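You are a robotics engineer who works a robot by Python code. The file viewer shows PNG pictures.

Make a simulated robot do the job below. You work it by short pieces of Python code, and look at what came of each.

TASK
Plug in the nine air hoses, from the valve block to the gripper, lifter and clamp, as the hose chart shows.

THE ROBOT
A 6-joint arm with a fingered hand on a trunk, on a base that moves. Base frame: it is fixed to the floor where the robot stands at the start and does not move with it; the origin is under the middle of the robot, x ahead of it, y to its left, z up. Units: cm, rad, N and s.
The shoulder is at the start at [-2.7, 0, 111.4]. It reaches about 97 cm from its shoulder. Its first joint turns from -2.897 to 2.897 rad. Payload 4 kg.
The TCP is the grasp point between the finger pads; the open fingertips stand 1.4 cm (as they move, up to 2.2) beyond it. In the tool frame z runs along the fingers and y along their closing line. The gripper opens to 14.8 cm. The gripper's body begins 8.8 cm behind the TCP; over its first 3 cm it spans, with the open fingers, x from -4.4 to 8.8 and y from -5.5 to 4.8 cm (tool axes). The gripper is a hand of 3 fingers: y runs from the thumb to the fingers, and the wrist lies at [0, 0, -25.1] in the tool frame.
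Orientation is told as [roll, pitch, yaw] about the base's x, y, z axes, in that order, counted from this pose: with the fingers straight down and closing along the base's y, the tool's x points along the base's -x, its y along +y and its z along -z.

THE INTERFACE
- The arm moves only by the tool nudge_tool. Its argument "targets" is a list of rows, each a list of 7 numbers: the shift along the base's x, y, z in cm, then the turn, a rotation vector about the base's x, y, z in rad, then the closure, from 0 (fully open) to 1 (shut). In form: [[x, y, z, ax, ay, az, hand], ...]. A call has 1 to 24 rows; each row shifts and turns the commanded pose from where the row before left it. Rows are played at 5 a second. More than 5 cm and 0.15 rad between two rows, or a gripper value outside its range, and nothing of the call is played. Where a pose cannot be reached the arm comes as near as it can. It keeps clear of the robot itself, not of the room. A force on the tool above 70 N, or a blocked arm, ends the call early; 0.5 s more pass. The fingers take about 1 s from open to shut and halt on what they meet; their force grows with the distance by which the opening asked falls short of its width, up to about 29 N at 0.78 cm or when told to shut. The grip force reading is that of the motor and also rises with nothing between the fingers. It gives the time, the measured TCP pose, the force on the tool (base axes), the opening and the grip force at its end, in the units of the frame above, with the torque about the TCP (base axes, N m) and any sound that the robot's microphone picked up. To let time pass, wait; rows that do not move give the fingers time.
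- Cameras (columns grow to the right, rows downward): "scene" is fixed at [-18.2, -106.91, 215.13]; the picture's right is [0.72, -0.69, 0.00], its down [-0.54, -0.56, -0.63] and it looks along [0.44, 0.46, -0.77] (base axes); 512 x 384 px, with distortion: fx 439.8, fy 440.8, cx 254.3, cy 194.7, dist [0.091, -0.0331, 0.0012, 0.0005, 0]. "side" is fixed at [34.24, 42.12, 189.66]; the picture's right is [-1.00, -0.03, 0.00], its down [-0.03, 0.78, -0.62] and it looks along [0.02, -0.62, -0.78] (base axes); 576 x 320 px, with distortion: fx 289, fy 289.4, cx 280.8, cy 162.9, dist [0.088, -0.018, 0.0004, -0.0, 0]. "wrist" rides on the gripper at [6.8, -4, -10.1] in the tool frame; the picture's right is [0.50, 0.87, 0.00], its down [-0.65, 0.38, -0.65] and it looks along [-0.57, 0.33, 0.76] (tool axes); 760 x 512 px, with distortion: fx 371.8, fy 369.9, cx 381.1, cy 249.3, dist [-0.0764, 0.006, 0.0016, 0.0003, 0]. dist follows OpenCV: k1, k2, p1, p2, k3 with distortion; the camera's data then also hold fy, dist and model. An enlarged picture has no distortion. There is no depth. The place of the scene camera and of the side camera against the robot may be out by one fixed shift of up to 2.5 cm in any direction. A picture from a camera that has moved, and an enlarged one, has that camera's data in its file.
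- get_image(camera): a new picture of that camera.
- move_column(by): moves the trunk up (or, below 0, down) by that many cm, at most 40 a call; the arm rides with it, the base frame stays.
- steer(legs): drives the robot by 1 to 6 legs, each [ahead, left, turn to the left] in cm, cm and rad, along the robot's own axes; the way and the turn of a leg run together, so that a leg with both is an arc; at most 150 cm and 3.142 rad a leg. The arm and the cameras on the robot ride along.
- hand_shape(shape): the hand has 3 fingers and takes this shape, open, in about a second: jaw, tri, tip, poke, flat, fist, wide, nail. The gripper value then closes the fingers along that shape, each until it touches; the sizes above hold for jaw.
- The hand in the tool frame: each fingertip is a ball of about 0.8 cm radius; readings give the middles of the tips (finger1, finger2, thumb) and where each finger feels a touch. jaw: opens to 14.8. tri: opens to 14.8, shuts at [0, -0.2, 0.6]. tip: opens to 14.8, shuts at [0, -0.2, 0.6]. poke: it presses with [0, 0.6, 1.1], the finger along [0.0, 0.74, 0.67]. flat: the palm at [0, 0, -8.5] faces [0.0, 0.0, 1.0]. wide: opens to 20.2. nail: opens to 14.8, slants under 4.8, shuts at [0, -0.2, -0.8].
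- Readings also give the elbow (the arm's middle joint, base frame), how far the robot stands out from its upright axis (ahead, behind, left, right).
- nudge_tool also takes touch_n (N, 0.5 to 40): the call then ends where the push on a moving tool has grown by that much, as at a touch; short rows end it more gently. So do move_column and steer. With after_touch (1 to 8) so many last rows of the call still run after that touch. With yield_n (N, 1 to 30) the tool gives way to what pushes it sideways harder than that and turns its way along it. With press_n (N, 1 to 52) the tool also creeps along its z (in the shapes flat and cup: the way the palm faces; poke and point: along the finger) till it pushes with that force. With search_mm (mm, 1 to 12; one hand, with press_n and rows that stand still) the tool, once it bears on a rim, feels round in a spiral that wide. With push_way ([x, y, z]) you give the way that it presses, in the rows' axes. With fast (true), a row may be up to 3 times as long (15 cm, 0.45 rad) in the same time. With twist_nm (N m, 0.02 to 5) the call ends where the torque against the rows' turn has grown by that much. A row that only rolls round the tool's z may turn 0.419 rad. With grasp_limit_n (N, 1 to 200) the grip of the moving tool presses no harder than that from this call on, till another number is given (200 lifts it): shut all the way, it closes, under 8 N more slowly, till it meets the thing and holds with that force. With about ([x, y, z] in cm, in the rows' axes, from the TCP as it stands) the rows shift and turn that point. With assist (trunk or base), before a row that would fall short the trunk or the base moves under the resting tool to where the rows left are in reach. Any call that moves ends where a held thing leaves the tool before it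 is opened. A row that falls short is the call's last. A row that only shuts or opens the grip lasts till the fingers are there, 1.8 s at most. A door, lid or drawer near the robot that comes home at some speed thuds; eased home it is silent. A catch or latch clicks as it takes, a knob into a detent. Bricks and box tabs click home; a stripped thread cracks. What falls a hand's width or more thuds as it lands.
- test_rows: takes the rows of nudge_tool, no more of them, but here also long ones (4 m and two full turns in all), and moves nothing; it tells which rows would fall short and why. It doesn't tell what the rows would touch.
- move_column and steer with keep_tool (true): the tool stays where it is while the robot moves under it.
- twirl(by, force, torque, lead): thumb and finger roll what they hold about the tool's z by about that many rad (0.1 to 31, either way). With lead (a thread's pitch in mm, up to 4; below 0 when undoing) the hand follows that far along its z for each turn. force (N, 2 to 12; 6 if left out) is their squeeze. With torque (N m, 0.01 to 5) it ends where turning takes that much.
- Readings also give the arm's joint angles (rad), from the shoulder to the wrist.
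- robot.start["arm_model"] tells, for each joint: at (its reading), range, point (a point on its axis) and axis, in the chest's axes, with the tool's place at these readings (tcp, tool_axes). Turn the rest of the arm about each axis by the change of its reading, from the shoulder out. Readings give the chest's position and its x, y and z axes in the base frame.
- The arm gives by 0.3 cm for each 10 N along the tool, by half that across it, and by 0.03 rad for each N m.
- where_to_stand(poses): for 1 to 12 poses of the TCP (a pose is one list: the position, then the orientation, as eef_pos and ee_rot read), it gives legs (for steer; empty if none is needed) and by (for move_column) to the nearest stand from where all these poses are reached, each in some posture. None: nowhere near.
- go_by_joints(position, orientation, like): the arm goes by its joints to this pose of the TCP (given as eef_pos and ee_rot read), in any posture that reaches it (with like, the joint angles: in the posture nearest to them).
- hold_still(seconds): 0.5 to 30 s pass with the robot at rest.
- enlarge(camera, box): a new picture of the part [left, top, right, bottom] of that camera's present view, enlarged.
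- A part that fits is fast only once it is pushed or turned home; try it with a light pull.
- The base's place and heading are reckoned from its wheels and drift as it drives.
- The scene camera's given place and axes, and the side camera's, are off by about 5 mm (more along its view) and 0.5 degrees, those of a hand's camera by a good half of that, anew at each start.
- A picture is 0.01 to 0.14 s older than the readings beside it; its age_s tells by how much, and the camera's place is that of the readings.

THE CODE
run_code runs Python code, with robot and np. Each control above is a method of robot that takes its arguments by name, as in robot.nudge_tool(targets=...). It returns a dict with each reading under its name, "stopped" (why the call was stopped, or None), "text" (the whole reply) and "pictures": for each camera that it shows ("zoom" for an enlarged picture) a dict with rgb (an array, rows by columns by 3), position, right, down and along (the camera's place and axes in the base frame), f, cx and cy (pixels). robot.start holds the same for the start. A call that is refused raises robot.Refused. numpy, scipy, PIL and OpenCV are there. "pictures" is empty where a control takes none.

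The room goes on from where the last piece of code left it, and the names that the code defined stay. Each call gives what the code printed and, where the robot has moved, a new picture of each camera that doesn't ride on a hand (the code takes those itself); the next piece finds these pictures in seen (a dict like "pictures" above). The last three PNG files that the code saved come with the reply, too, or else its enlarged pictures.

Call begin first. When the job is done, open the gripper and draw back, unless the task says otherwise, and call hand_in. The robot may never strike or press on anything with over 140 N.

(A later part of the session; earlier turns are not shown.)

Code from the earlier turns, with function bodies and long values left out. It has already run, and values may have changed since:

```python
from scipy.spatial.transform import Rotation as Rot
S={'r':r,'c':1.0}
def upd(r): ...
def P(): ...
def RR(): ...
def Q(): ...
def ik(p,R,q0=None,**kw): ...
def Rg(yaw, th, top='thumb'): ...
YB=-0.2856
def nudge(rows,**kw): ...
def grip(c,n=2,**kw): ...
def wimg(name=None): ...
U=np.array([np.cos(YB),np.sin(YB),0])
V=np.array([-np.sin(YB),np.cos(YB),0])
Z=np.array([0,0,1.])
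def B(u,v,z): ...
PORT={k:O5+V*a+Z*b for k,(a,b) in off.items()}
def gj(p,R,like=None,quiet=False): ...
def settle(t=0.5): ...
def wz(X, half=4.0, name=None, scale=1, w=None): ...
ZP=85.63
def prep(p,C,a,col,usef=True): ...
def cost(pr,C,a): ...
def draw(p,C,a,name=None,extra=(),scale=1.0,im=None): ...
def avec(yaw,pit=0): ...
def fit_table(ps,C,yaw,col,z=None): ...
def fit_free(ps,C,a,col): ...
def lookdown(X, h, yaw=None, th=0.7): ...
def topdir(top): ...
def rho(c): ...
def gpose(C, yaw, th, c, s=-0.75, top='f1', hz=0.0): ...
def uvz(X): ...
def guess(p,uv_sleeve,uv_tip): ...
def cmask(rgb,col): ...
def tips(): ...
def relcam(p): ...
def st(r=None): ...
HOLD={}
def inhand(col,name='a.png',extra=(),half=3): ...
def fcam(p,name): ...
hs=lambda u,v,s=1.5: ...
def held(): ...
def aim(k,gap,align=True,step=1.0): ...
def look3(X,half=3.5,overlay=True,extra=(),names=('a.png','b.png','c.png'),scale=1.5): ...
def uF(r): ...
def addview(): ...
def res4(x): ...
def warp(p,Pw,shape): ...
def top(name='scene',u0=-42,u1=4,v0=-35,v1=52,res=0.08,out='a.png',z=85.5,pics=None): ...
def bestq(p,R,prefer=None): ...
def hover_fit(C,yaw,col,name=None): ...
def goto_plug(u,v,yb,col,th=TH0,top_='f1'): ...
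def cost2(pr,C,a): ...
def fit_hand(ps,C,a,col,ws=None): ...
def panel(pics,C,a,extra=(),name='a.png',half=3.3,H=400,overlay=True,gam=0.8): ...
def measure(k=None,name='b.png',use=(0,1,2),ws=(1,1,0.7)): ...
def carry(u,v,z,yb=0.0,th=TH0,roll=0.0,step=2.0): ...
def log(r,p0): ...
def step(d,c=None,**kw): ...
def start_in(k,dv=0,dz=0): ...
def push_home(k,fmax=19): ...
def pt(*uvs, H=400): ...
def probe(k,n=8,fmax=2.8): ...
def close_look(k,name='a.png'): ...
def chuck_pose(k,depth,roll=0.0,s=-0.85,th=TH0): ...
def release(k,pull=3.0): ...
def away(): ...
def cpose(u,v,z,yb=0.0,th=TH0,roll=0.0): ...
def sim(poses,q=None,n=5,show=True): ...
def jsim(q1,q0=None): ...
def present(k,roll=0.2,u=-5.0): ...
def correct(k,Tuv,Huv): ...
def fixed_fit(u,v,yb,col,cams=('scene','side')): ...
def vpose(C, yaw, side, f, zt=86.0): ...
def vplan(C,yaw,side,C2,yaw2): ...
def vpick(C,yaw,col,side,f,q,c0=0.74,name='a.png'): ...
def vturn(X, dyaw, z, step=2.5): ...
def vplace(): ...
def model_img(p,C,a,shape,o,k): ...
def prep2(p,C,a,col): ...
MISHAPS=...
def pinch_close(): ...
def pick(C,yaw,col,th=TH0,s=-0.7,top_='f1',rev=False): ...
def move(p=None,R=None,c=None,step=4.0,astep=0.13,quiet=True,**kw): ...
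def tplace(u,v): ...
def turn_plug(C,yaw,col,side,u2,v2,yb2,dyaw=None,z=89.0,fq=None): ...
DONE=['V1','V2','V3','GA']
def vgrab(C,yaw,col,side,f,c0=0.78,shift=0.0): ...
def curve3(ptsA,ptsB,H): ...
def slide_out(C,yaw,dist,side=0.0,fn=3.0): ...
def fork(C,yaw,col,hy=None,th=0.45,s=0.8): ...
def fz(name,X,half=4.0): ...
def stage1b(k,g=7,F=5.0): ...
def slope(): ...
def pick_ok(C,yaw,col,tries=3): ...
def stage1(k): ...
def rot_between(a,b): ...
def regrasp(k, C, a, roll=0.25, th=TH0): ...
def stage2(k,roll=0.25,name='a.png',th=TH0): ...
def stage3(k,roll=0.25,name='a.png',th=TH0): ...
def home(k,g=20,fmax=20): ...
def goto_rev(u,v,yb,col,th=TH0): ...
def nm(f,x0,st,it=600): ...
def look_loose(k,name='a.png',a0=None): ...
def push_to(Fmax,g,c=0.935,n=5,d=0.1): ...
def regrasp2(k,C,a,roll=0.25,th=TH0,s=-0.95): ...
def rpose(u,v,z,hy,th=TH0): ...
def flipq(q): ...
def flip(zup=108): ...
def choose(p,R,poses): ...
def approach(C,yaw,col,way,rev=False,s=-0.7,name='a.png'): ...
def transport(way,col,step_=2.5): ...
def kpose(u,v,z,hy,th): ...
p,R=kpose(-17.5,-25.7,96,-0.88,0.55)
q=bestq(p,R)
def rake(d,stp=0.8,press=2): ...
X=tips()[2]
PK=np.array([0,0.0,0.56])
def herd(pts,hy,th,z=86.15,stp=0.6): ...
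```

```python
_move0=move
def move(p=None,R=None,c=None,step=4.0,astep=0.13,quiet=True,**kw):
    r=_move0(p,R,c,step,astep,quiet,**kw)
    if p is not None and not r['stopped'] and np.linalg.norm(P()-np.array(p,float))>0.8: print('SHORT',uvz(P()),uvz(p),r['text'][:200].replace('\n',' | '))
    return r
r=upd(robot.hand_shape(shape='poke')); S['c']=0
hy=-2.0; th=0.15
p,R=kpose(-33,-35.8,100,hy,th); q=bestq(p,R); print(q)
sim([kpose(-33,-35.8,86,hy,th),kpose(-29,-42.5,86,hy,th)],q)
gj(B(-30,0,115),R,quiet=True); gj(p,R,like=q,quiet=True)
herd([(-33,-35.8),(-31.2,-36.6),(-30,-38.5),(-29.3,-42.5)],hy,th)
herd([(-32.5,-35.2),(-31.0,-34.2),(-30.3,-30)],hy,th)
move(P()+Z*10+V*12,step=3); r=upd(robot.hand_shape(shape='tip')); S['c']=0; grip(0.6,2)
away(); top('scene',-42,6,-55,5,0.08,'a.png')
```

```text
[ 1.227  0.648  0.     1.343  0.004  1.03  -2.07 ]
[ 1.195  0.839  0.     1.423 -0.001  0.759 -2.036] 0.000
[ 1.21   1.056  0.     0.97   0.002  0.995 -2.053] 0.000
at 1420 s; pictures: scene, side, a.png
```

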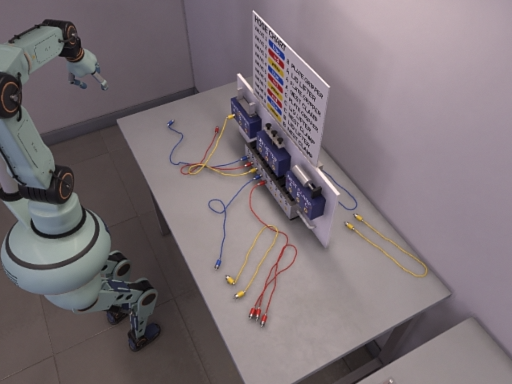

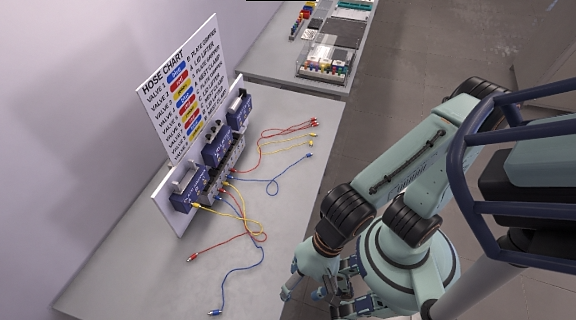

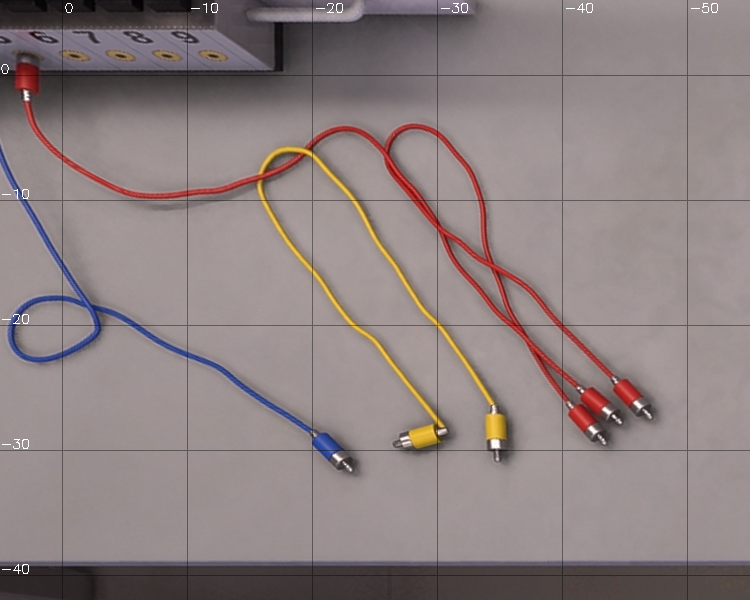

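```python
def turn_path(C,yaw,col,side,pts,z=89.5,fq=None):
    # pts: (u,v,turn so far)
    f,q=vplan(C,yaw,side,B(*pts[-1][:2],ZP),yaw+pts[-1][2]) if fq is None else fq
    ok=vpick(C,yaw,col,side,f,q)
    if not ok: print('no hold'); return None
    done=0
    for u_,v_,t_ in pts: vturn(B(u_,v_,ZP),t_-done,z); done=t_
    st()
    if S['r']['gripper_width']<0.8: print('lost'); return None
    C,yaw=vplace(); C,yaw,e=hover_fit(C,yaw,col,'c.png'); move(P()+Z*8,step=3); return C,yaw
C,yaw=fixed_fit(-28.4,-34.8,3.17,'y')
gj(B(-30,-5,115),Rg(YB,0.1,'f1'),quiet=True)
res_=turn_path(C,yaw,'y',1,[(-28,-23,-1.1),(-24,-15,-2.0),(-17,-10,-2.6)])
if res_ is not None:
    C,yaw=res_; top('scene',-42,6,-55,5,0.08,'a.png')
```

```text
fixed fit [-28.699 -34.898  85.63 ] yaw_b 3.30 err 0.16
plan (np.float64(2.4133210883450498), 'f2', array([ 1.197,  0.827,  0.   ,  1.233,  0.156,  1.034, -0.621]), np.float64(2.4133210883450498))
plug uvz [-28.663 -35.07   85.63 ] yaw_b 3.20 err 0.026
touch [85.94  85.995 85.945] [[2.11, 1.49, 1.53], None, None]
pos=[21.43, -58.2, 86.41] F=[-0.22, 0.18, 1.63] w=1.72 gf=5.5 tips=[[1.15, 0.59, 0.42], [-1.71, 0.91, 0.67], [-0.01, -1.24, 0.36]] touch=[[0.71, 0.9, 0.56], [-1.26, 0.74, 0.89], [-0.54, -0.93, 0.48]]
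pos=[21.41, -58.29, 88.67] F=[0.02, -0.37, 0.03] w=1.53 gf=5.8 tips=[[1.08, 0.52, 0.46], [-1.77, 1.04, 0.66], [-0.06, -1.11, 0.38]] touch=[[0.52, 0.78, 0.62], [-1.22, 0.65, 0.69], [-0.47, -0.84, 0.65]]
pos=[39.59, -38.58, 89.34] F=[-0.9, -0.1, -0.4] w=1.71 gf=4.2 tips=[[1.14, 0.41, 0.37], [-1.72, 1.02, 0.62], [-0.02, -1.21, 0.43]] touch=[[0.52, 0.76, 0.58], [-1.32, 0.64, 0.76], [-0.48, -0.88, 0.5]]
down 0.060000000000002274
plug uvz [-17.848  -9.198  85.63 ] yaw_b 0.57 err 0.031
at 1448 s; pictures: scene, side, c.png, a.png
```

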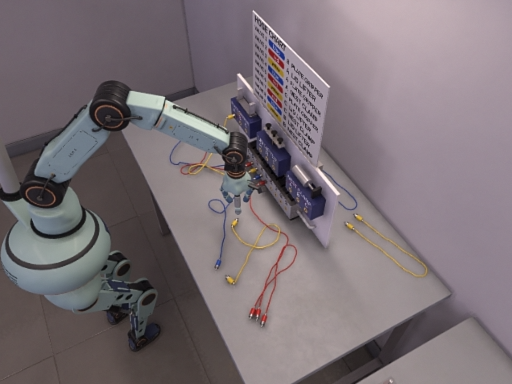

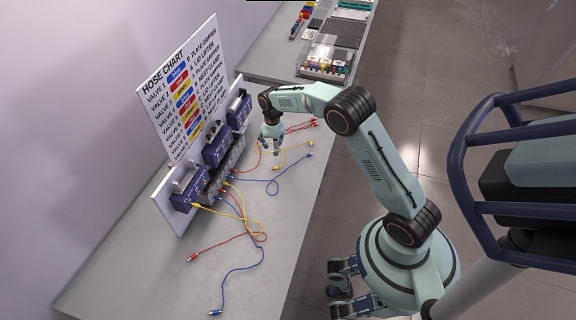

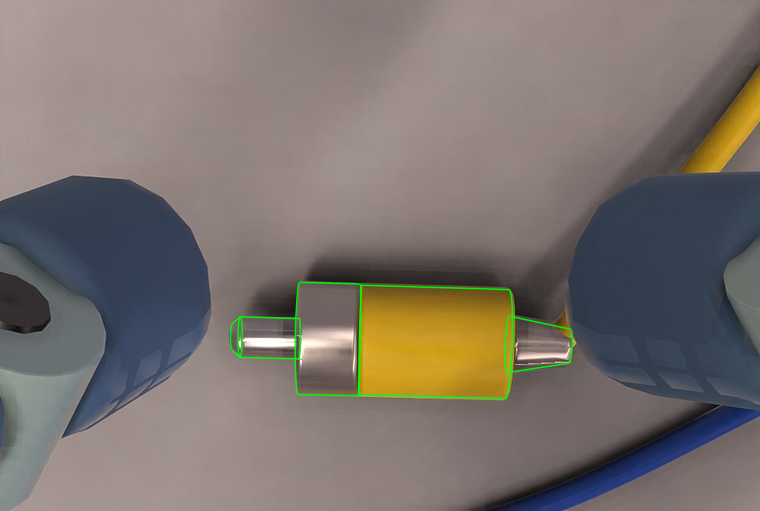

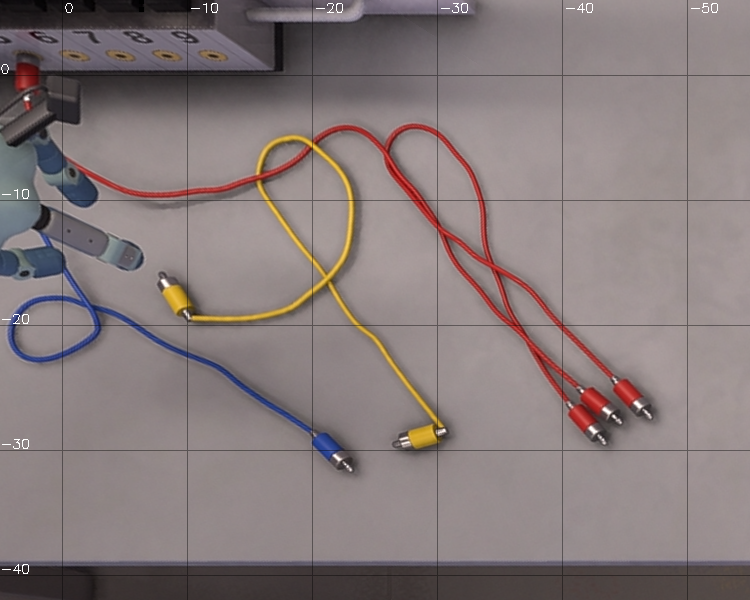

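```python
u,v,_=uvz(C); yb=yaw-YB
gj(B(u-6,v-2,110),Rg(YB+yb,0.7,'f1'),quiet=True)
way=[(-14,-7,94,0.3,0),(-7,-3.6,94,0,0.1),(-5,-3.6,89.1,0,0.2)]
C,yaw=approach(C,yaw,'y',way)
if pick_ok(C,yaw,'y'):
    for a_ in way[:-1]: carry(*a_[:4],roll=a_[4])
    present('V6',roll=0.2); print(slope())
```

```text
[ 1.086  0.828  0.     1.873  1.562  1.048 -1.639] [ 0.743  0.706  0.     1.917  2.268  0.725 -1.391] err 0.000 roll travel 0.76 min|q5| 0.66
[ 1.086  0.828  0.     1.873 -1.579 -1.048  1.503] [ 0.743  0.706  0.     1.917 -0.874 -0.725  1.751] err 0.000 roll travel 0.76 min|q5| 0.66
plug uvz [-17.71   -9.276  85.63 ] yaw_b 0.56 err 0.042
[ 1.157  0.728  0.     1.918 -1.672 -1.08   1.56 ]
plug uvz [-17.699  -9.316  85.63 ] yaw_b 0.56 err 0.041
touch at tips z [88.469 85.884 85.851] [None, None, [-0.45, -2.17, 1.57]]
pos=[38.5, -37.35, 86.73] F=[0.06, 0.9, 4.82] w=1.81 gf=4.7 tips=[[0.76, 0.5, 0.3], [-1.15, 0.86, 0.45], [0.06, -1.61, 0.45]] touch=[None, [-1.05, 0.35, 0.48], [-0.45, -1.25, 0.93]]
[87.301 86.01  85.853]
pos=[38.33, -37.33, 88.59] F=[-0.09, 0.24, -0.47] w=1.66 gf=2.5 tips=[[1.03, 0.65, 0.4], [-1.32, 0.62, 0.49], [-0.05, -1.69, 0.58]] touch=[None, [-1.09, 0.25, 0.55], [-0.29, -1.12, 0.53]]
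slope -3
hand [-0.428 -0.313  1.091] [0.531 0.239 0.813] yaw_b 0.055 pitch 0.016 err [0.037, 0.031, 0.039] tip-port [-2.865  0.108  0.052]
pos=[54.21, -36.08, 90.45] F=[0.09, -0.09, -0.27] w=1.74 gf=3.2 tips=[[1.03, 0.65, 0.4], [-1.3, 0.77, 0.61], [0.03, -1.56, 0.48]] touch=[None, [-1.12, 0.12, 0.64], [-0.41, -0.93, 0.59]]
[ 0.705  0.716  0.     1.859 -0.817 -0.646  1.778]
hand [-0.556 -0.305  1.152] [0.524 0.253 0.814] yaw_b -0.015 pitch 0.003 err [0.024, 0.06, 0.061] tip-port [-0.585 -0.171  0.153]
11
at 1477 s; pictures: scene, side, b.png, a.png
```

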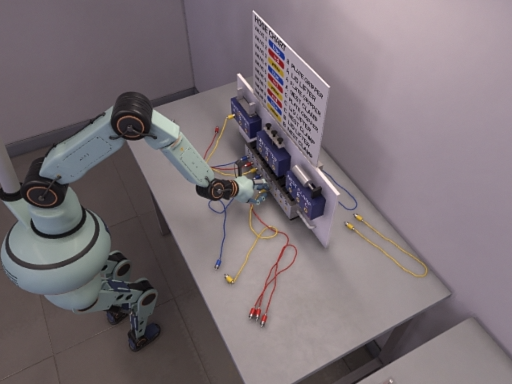

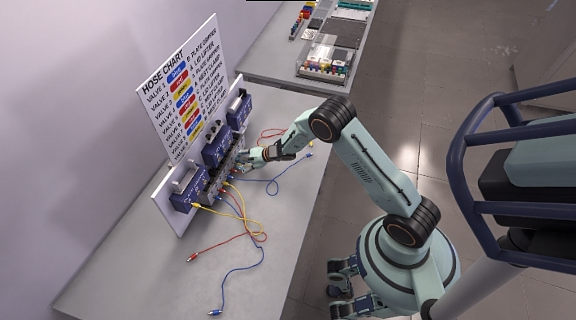

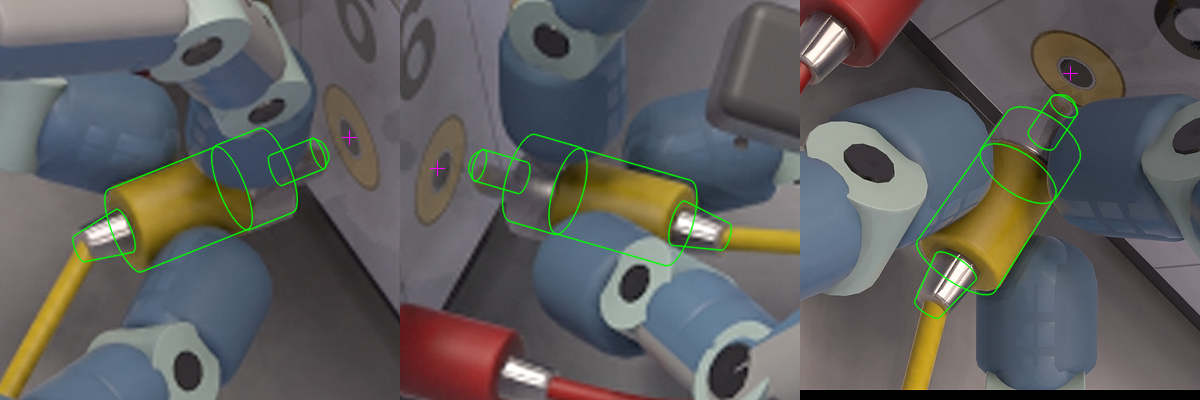

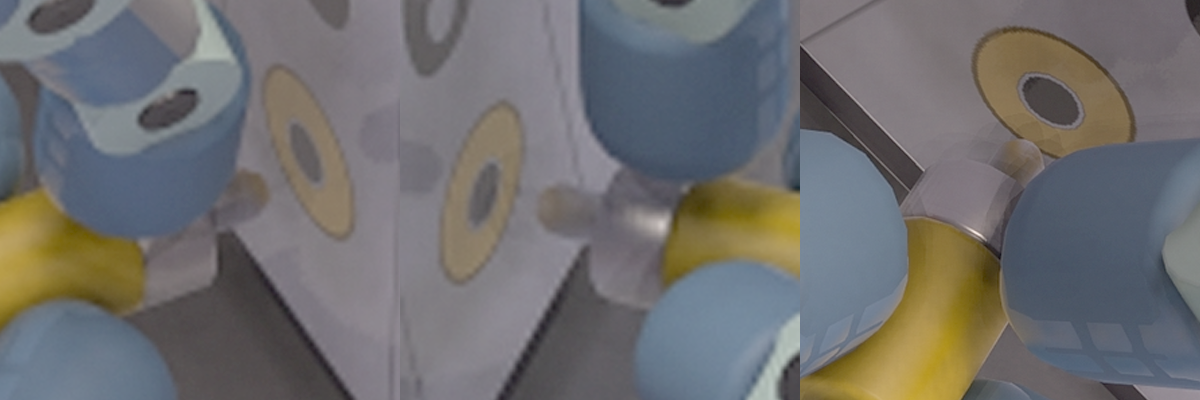

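```python
def enter(k,F2=6.8):
    settle(); p0=P().copy(); HOLD['p0']=p0
    for i in range(7):
        r=step(U*0.15-Z*0.015)
        if (i>0 and uF(r)[0]<-1.5) or r['stopped']: break
    log(r,p0); measure(k); C,a=held(); d=uvz(C+a*2.31)-uvz(PORT[k])
    if d[0]<-0.02 or np.hypot(d[1],d[2]-0.2)>0.45:
        print('not in'); panel(HOLD['pics'],C+a*1.6,a,name='a.png',half=2.0,overlay=False,gam=0.6); return False
    return enter2(k,F2)
def enter2(k,F2=6.8):
    r=push_to(4.3,7,n=3,d=0.13)
    if r['gripper_width']>1.1 and (slope() or 0)<25: r=push_to(F2,10.5,n=4,d=0.13)
    if r['gripper_width']<0.9: print('lost'); return False
    measure(k); C,a=held(); panel(HOLD['pics'],C+a*1.6,a,name='a.png',half=2.0,overlay=False,gam=0.6)
    d=uvz(C+a*2.31)-uvz(PORT[k]); return d[0]>0.3 and uF(r)[0]<-4
def finish(k,roll=0.25,th=1.0):
    F=uF(S['r'])[0]; r=step(U*F*0.025); log(r,HOLD['p0'])
    grip(0.86,1); r=step(-U*0.5,0.825); settle()
    return finish2(k,roll,th)
def finish2(k,roll=0.25,th=1.0):
    C,a,d=look_loose(k)
    if d[0]<0.22 or np.hypot(d[1],d[2])>0.45 or a@U<0.93: print('check'); return False
    if not (regrasp2(k,C,a,roll,th) if a@U>0.988 else regrasp(k,C,a,roll,th)): return False
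    ok=home(k,fmax=24)
    if ok: release(k); DONE.append(k)
    return ok
k='V6'
correct(k,[(265,186),(541,204)],[(308,152),(483,192)]); ok=enter(k); print(ok)
if ok: print(finish(k))
```

```text
tip-hole [-0.562 -0.117 -0.1  ] [0.06, 0.06] [0.05, 0.05] hole-port [-0.01  -0.005 -0.03 ] fit [-0.585 -0.171  0.153]
 d [ 0.596 -0.072  0.04 ] F [-1.9  0.4 -0.1] gf 3.5 w 1.78 -TT  
hand [-0.51  -0.478  1.001] [0.503 0.248 0.828] yaw_b -0.015 pitch -0.022 err [0.03, 0.079, 0.089] tip-port [ 0.119 -0.002  0.177]
 d [ 0.594 -0.03   0.06 ] F [-1.8 -0.  -0.1] gf 5.1 w 1.68 -TT  
 d [0.701 0.064 0.09 ] F [-3.   0.4 -0.2] gf 6.7 w 1.67 -TT  
 d [ 0.735  0.022 -0.01 ] F [-4.1  0.   0.6] gf 6.8 w 1.7 -TT  
 d [0.772 0.002 0.03 ] F [-5.1  0.   0.4] gf 6.7 w 1.7 -TT  
slope 0
 d [ 0.73  -0.031  0.18 ] F [-4.4  0.7  0.6] gf 10.7 w 1.57 TTT  
 d [ 1.017 -0.049  0.11 ] F [-5.8  1.2  1.9] gf 10.8 w 1.57 TTT  
 d [1.012 0.001 0.15 ] F [-7.3  0.2  0.8] gf 10.4 w 1.58 TTT  
slope 25
hand [-0.558 -0.405  0.778] [0.553 0.222 0.803] yaw_b 0.024 pitch 0.022 err [0.04, 0.029, 0.112] tip-port [0.342 0.064 0.496]
True
 d [0.982 0.034 0.18 ] F [-3.9  0.   0.2] gf 10.0 w 1.55 TTT  
loose [ 0.348 -0.01   0.106] yaw_b -0.027 pitch -0.029 [0.037, 0.082, 0.12]
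[-0.078 -0.067 -0.037]
 d [ 0.108 -0.082  0.   ] F [0.9 0.1 1.6] gf 19.6 w 1.27 TTT  
 d [ 0.571 -0.058  0.19 ] F [-25.6   0.1   4. ] gf 19.8 w 1.49 TTT  
False
at 1500 s; pictures: scene, side, b.png, a.png
```

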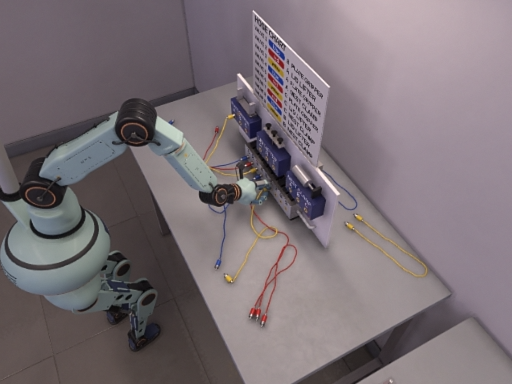

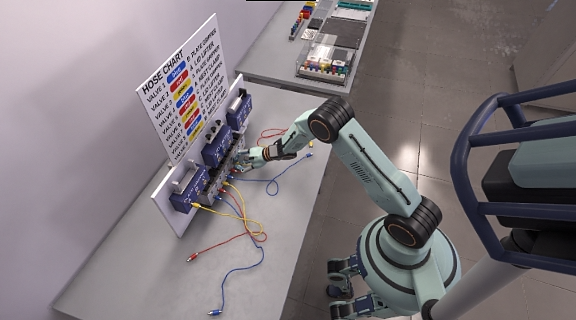

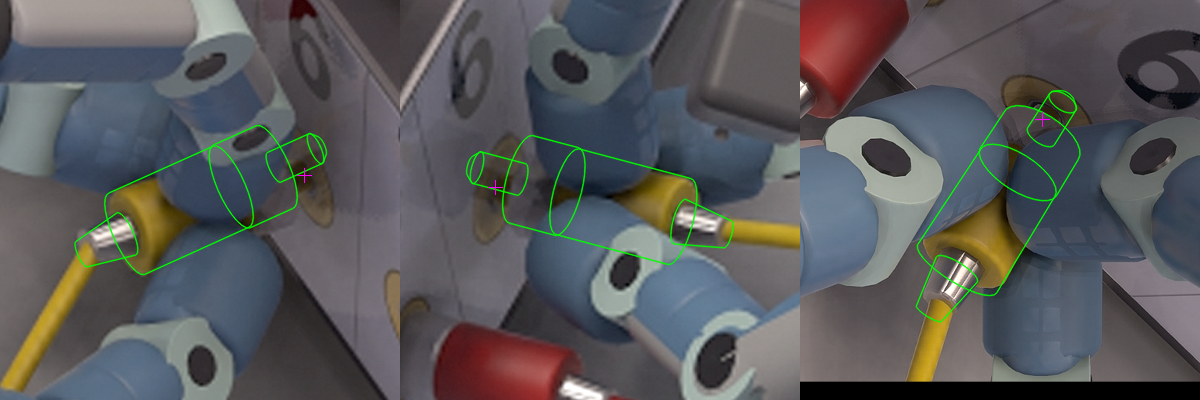

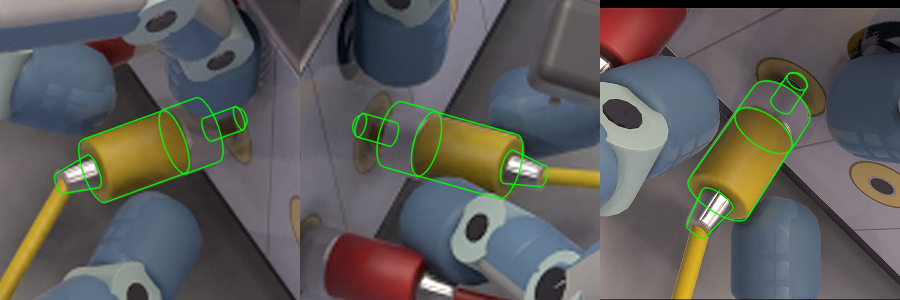

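```python
st(); r=S['r']; print([uvz(t) for t in tips()]); print([None if t is None else uvz(P()+RR()@np.array(t)) for t in (r.get('touch') or [])], r['moment'])
Cs=PORT[k]-U*1.41; pics=[fz('scene',Cs,4.2),fz('side',Cs,4.2),relcam(wz(Cs,3.2))]; panel(pics,Cs,U,name='a.png',gam=0.7)
```

```text
pos=[55.15, -36.23, 89.84] F=[-24.48, 7.51, 4.01] w=1.49 gf=19.8 tips=[[1.15, 0.56, 0.34], [-1.14, 0.39, 0.39], [0.07, -1.41, 0.46]] touch=[[0.68, 0.29, 0.81], [-0.7, 0.13, 0.21], [-0.05, -0.94, 0.38]]
[array([-1.546, -3.927, 90.719]), array([-2.631, -4.464, 88.767]), array([-2.496, -2.387, 89.382])]
[array([-1.448, -3.753, 90.03 ]), array([-2.646, -4.108, 89.176]), array([-2.49 , -2.877, 89.416])] [0.0, 0.0, 0.07]
at 1500 s; pictures: a.png
```

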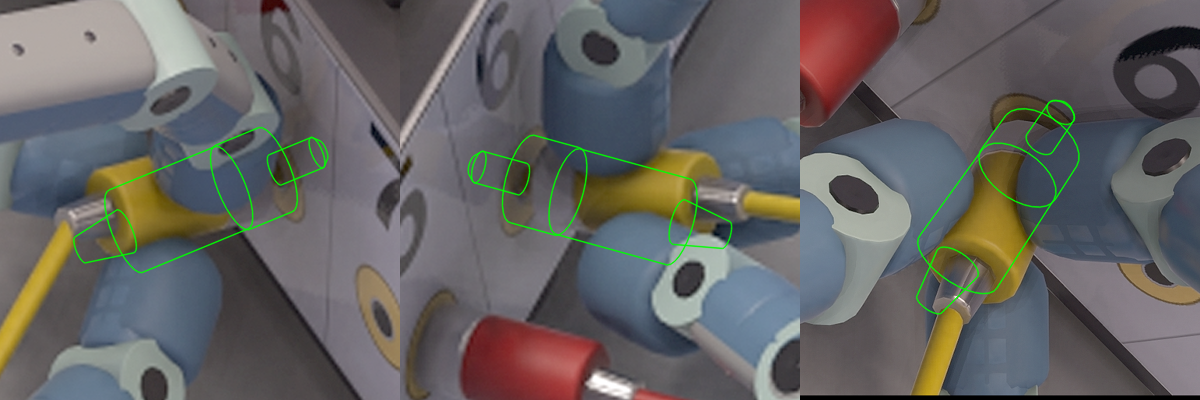

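```python
p0=HOLD['p0']
r=step(-U*0.45); log(r,p0)
Ro=Rot.from_rotvec(-V*0.08).as_matrix()
r=nudge([list(-Z*0.17)+list(-V*0.04)+[1.0]]*2+[[0,0,0,0,0,0,1.0]]*2); log(r,p0); snap='heard' in r
for i in range(5):
    r=step(U*0.17-Z*0.02); log(r,p0)
    if 'heard' in r: snap=True
    if uF(r)[0]<-(12 if snap else 22): break
pics=[fz('scene',Cs,4.2),fz('side',Cs,4.2),relcam(wz(Cs,3.2))]; panel(pics,Cs,U,name='a.png',gam=0.7)
if snap: release(k); DONE.append(k)
```

```text
d [ 0.448 -0.137  0.24 ] F [-15.4  -0.7   4.8] gf 20.0 w 1.48 TTT  
 d [ 0.443 -0.118  0.01 ] F [-15.2  -1.2   6.1] gf 19.6 w 1.48 TTT  
 d [ 0.468 -0.099  0.04 ] F [-18.4  -1.7   4.6] gf 19.5 w 1.48 TTT  
 d [ 0.528 -0.123  0.08 ] F [-20.4  -0.5   4.2] gf 19.8 w 1.48 TTT  
 d [ 0.579 -0.119  0.06 ] F [-22.   -0.7   5.2] gf 20.2 w 1.49 TTT
at 1503 s; pictures: scene, side, a.png
```

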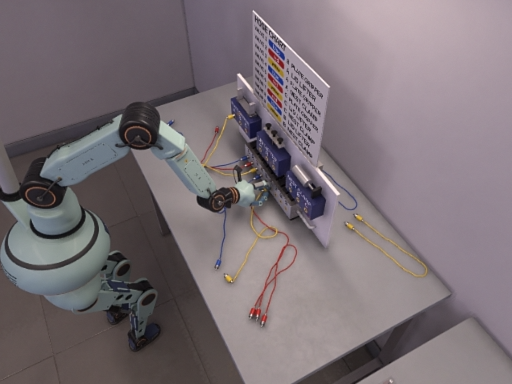

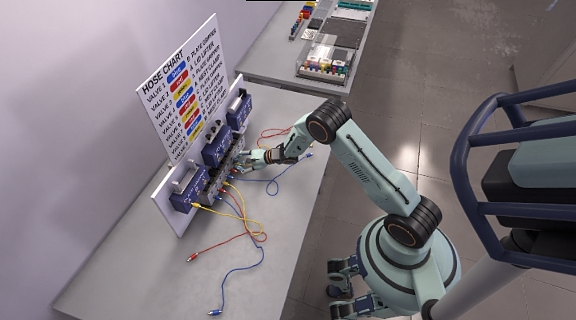

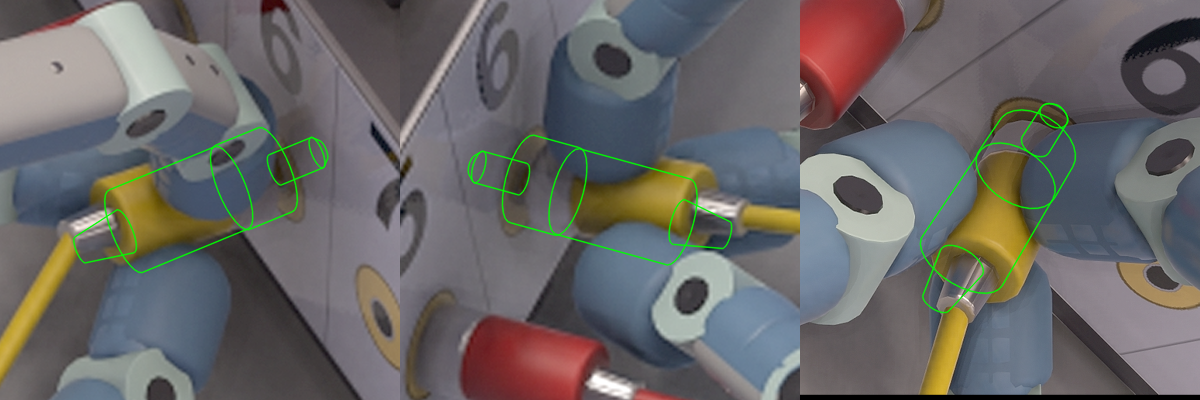

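```python
r=step(-U*0.25-Z*0.3); log(r,p0); snap='heard' in r
r=step(-Z*0.25); log(r,p0); snap|='heard' in r
for i in range(4):
    r=step(U*0.17); log(r,p0); snap|='heard' in r
    if uF(r)[0]<-(12 if snap else 23): break
pics=[fz('scene',Cs,4.2),fz('side',Cs,4.2),relcam(wz(Cs,3.2))]; panel(pics,Cs,U,name='a.png',gam=0.7)
if snap: release(k); DONE.append(k)
```

```text
d [ 0.574 -0.068 -0.13 ] F [-18.8  -1.3   8.8] gf 19.9 w 1.49 TTT  
 d [ 0.857 -0.108 -0.18 ] F [-12.2  -1.8  12.3] gf 20.1 w 1.5 TTT  snap
 d [ 0.905 -0.094 -0.17 ] F [-15.6  -1.7  11.3] gf 19.9 w 1.51 TTT  
pull test d [ 0.53  -0.165 -0.23 ] F [ 4.5 -1.1 11.7] gf 19.8 w 1.45 TTT  
 d [-0.679  0.141 -0.34 ] F [ 0.5 -0.5  0.3] gf 0.1 w 2.77   
 d [-3.093  0.146  3.68 ] F [ 0.1 -0.2  0.5] gf 0.1 w 2.85
at 1514 s; pictures: scene, side, a.png, c.png
```

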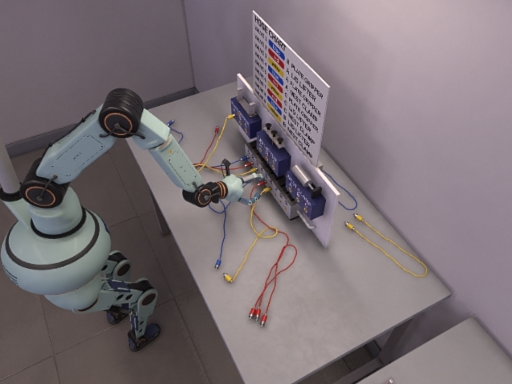

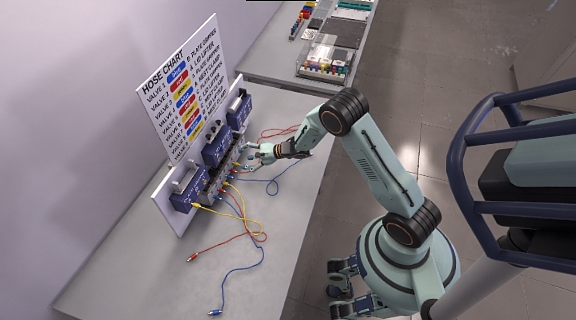

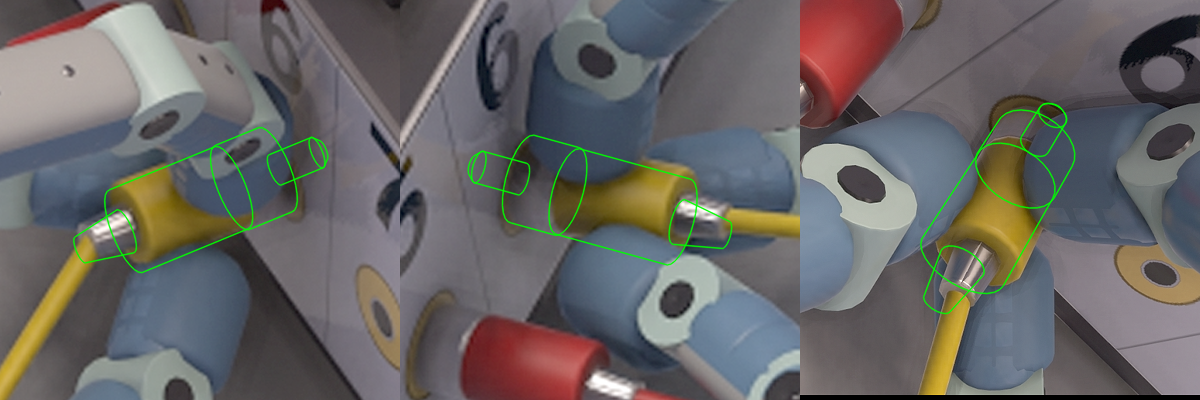

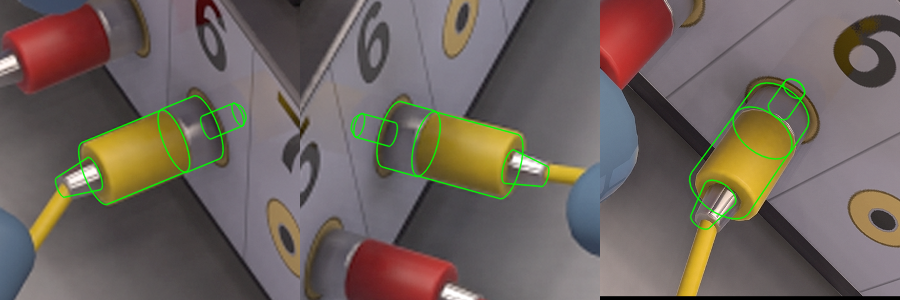

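```python
def home(k,g=18,fmax=24):
    p0=P().copy(); HOLD['p0']=p0
    r=grip(1.0,3,grasp_limit_n=6); r=step(-Z*0.12,1.0,grasp_limit_n=g); log(r,p0); snap='heard' in r; down=0
    for i in range(16):
        F=uF(r); d=U*0.2+np.clip(F[1]*0.02,-.06,.06)*V
        if F[0]<-16 and not snap and down<0.75: d=d-U*0.15-Z*0.19; down+=0.19
        r=step(d)
        if 'heard' in r: snap=True; log(r,p0)
        if uF(r)[0]<-(12 if snap else fmax) or r['stopped'] or (P()-p0)@U>1.45: break
    log(r,p0); print('down',down); return snap
away(); top('scene',-42,6,-55,55,0.1,'a.png'); top('side',-36,0,-50,5,0.06,'b.png')
```

```text
at 1518 s; pictures: scene, side, a.png, b.png
```

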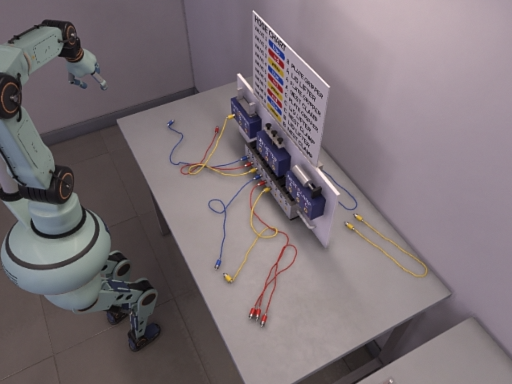

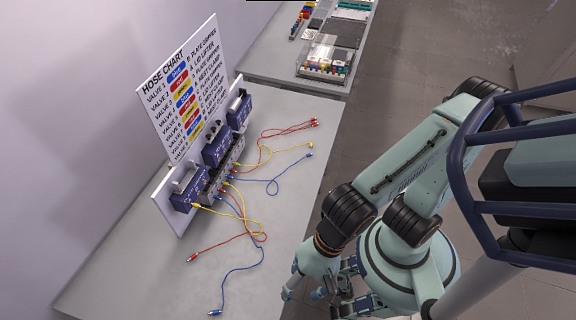

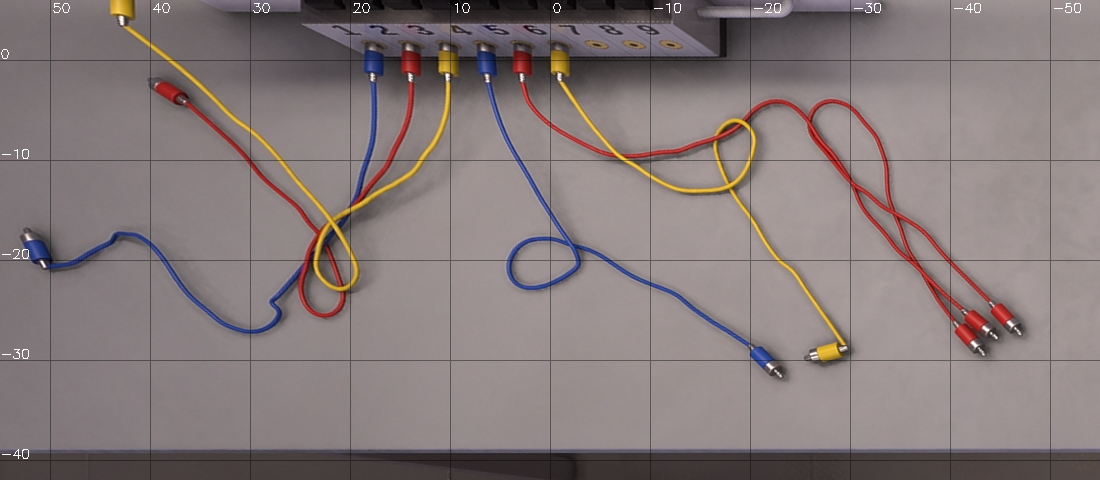

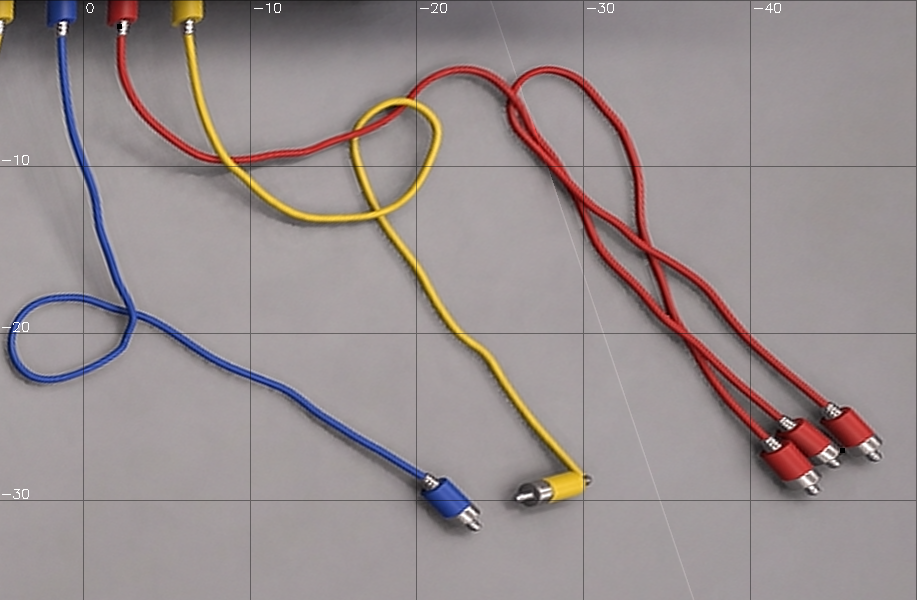

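```python
top('scene',-31,-8,10,38,0.03,'a.png'); top('side',-31,-8,10,38,0.03,'b.png')
```

```text
at 1518 s; pictures: a.png, b.png
```

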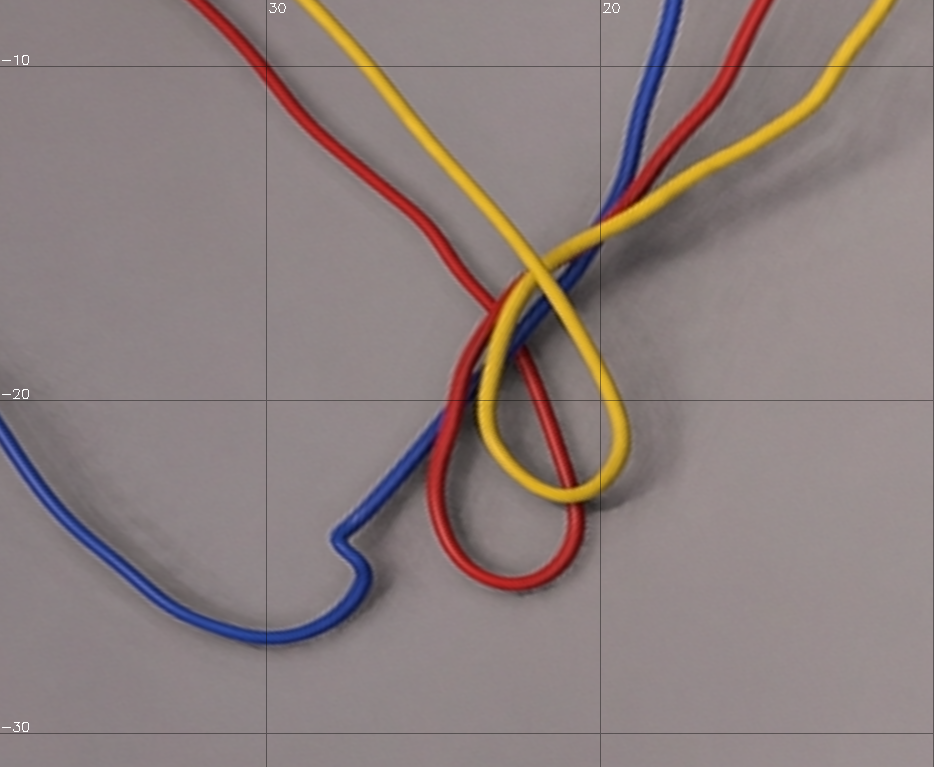

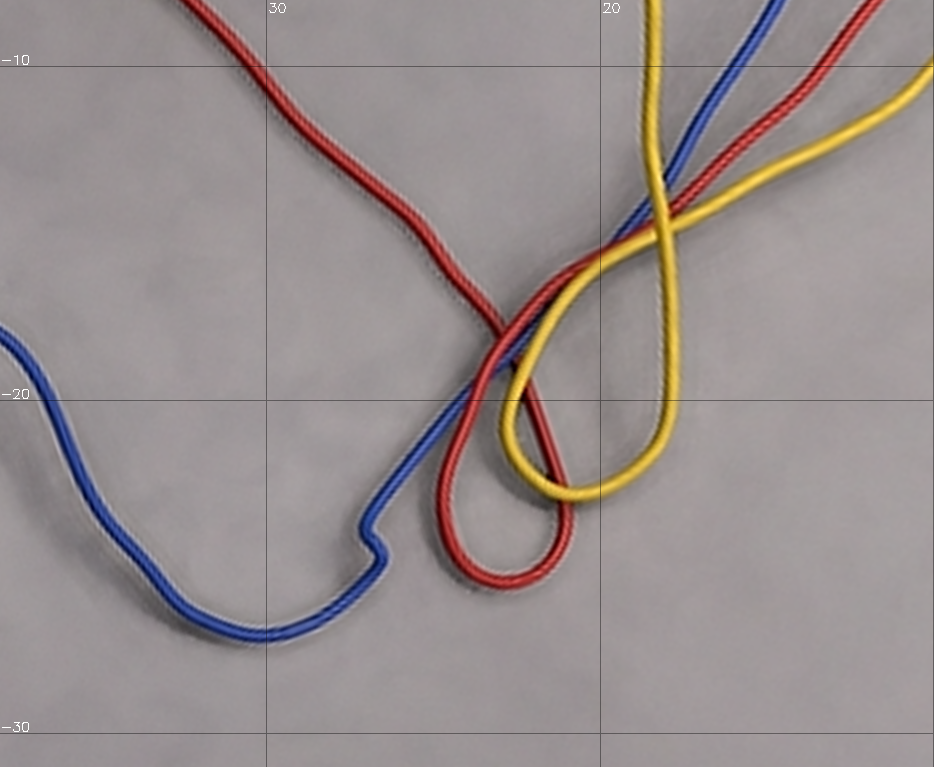

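```python
C,yaw=fixed_fit(-3,38,0.9,'r')
way=[(-8,35,90,0.7,0),(-13,30,100,0.3,0),(-14,18,102,0,0),(-11,6,102,0,0.05),(-5,4.8,101.5,0,0.1)]
gj(B(-16,32,112),Rg(YB+0.8,0.8,'f1'),quiet=True)
C,yaw=approach(C,yaw,'r',way); wimg('b.png')
```

```text
fixed fit [-3.184 37.771 85.63 ] yaw_b 1.04 err 0.15
[ 0.19   0.85   0.     1.601  1.756  0.754 -1.41 ] [ 0.559  0.352  0.     2.049  2.362  0.457 -1.377] err 0.111 roll travel 1.61 min|q5| 0.43
[ 0.19   0.85   0.     1.6   -1.385 -0.754  1.732] [ 0.559  0.352  0.     2.048 -0.781 -0.457  1.766] err 0.000 roll travel 2.50 min|q5| 0.46
t=1523.5 pos=[65.41, -8.74, 103.0] F=[-11.9, 20.7, -3.8] M=[-0.23, 0.62, -0.43] w=6.6 gf=0.1 q=[0.232, 0.435, 0.0, 1.868, -0.852, -0.393, 1.26]
  STOPPED: the force on the tool passed its limit at 74 N (the readings are from after the stop); the commanded pose is now the measured one
  {'touch': [[5.2, 2.9, -0.11], [-2.46, 0.57, 0.8], None], 'heard': 'pop, thud', 'stops so far': '1, the hardest at 74 N'}
SHORT [-4.621 34.038 91.7  ] [-5.041 34.638 91.259] t: 1525.5 | eef_pos: [64.03, 0.61, 91.7] | ee_rot: [0.643, 0.802, -1.593] | force: [-0.8, 0.1, 0.4] | moment: [0.01, -0.01, 0.01] | gripper_width: 6.66 | finger_force: 0.2 | shape: tip | fingertips: [[3.66, 2.1, 0.6]
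plug uvz [-3.037 37.998 85.63 ] yaw_b 1.00 err 0.047
[ 0.253  0.735  0.     1.689 -1.447 -0.808  1.763]
at 1526 s; hardest force stop 74 N; pictures: scene, side, a.png, b.png
```

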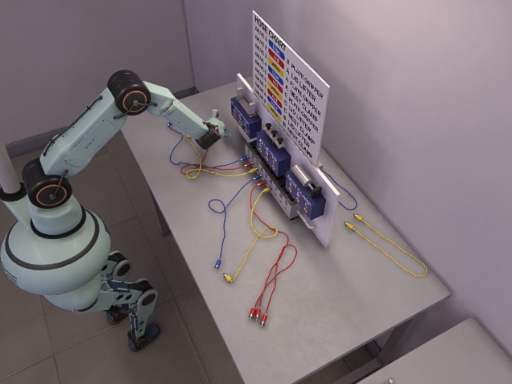

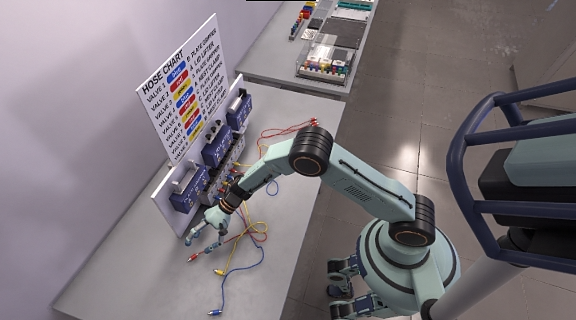

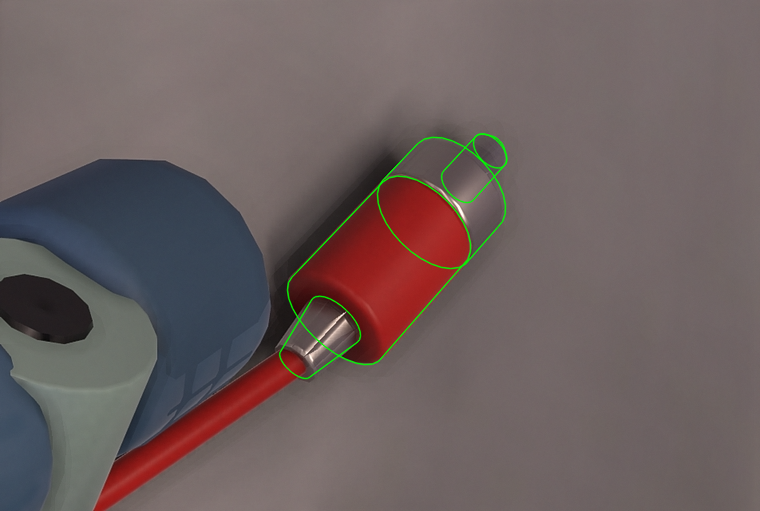

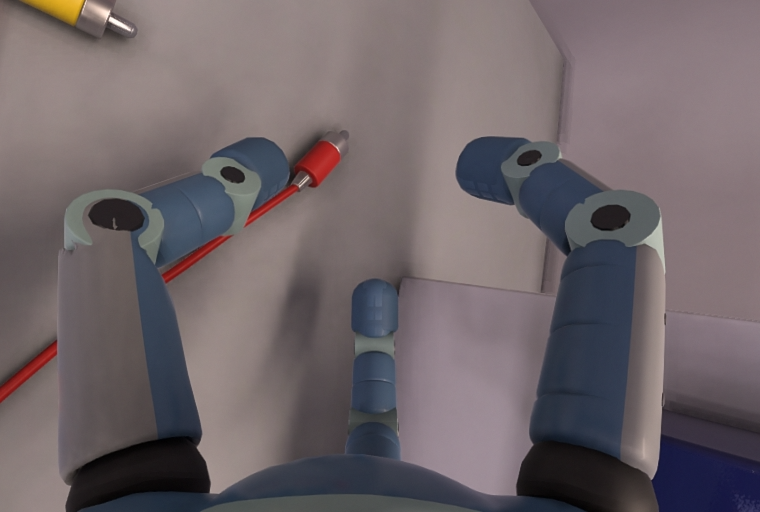

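```python
MISHAPS.append('a go_by_joints move swung the hand into the plate gripper front (force stop at 74 N) and knocked the yellow plug out of GA')
DONE.remove('GA')
X=B(-9,33,92); HOLD['pics']=[fz('scene',X,17),fz('side',X,17)]; panel(HOLD['pics'],X,U,name='a.png',half=16,H=600,overlay=False,gam=0.8)
X=PORT['GB']; HOLD['pics']=[fz('scene',X,10),fz('side',X,10)]; panel(HOLD['pics'],X,U,[PORT[k_] for k_ in ('GA','GB','GC')],name='b.png',half=9,H=600,overlay=True,gam=0.8)
```

```text
at 1526 s; pictures: a.png, b.png
```

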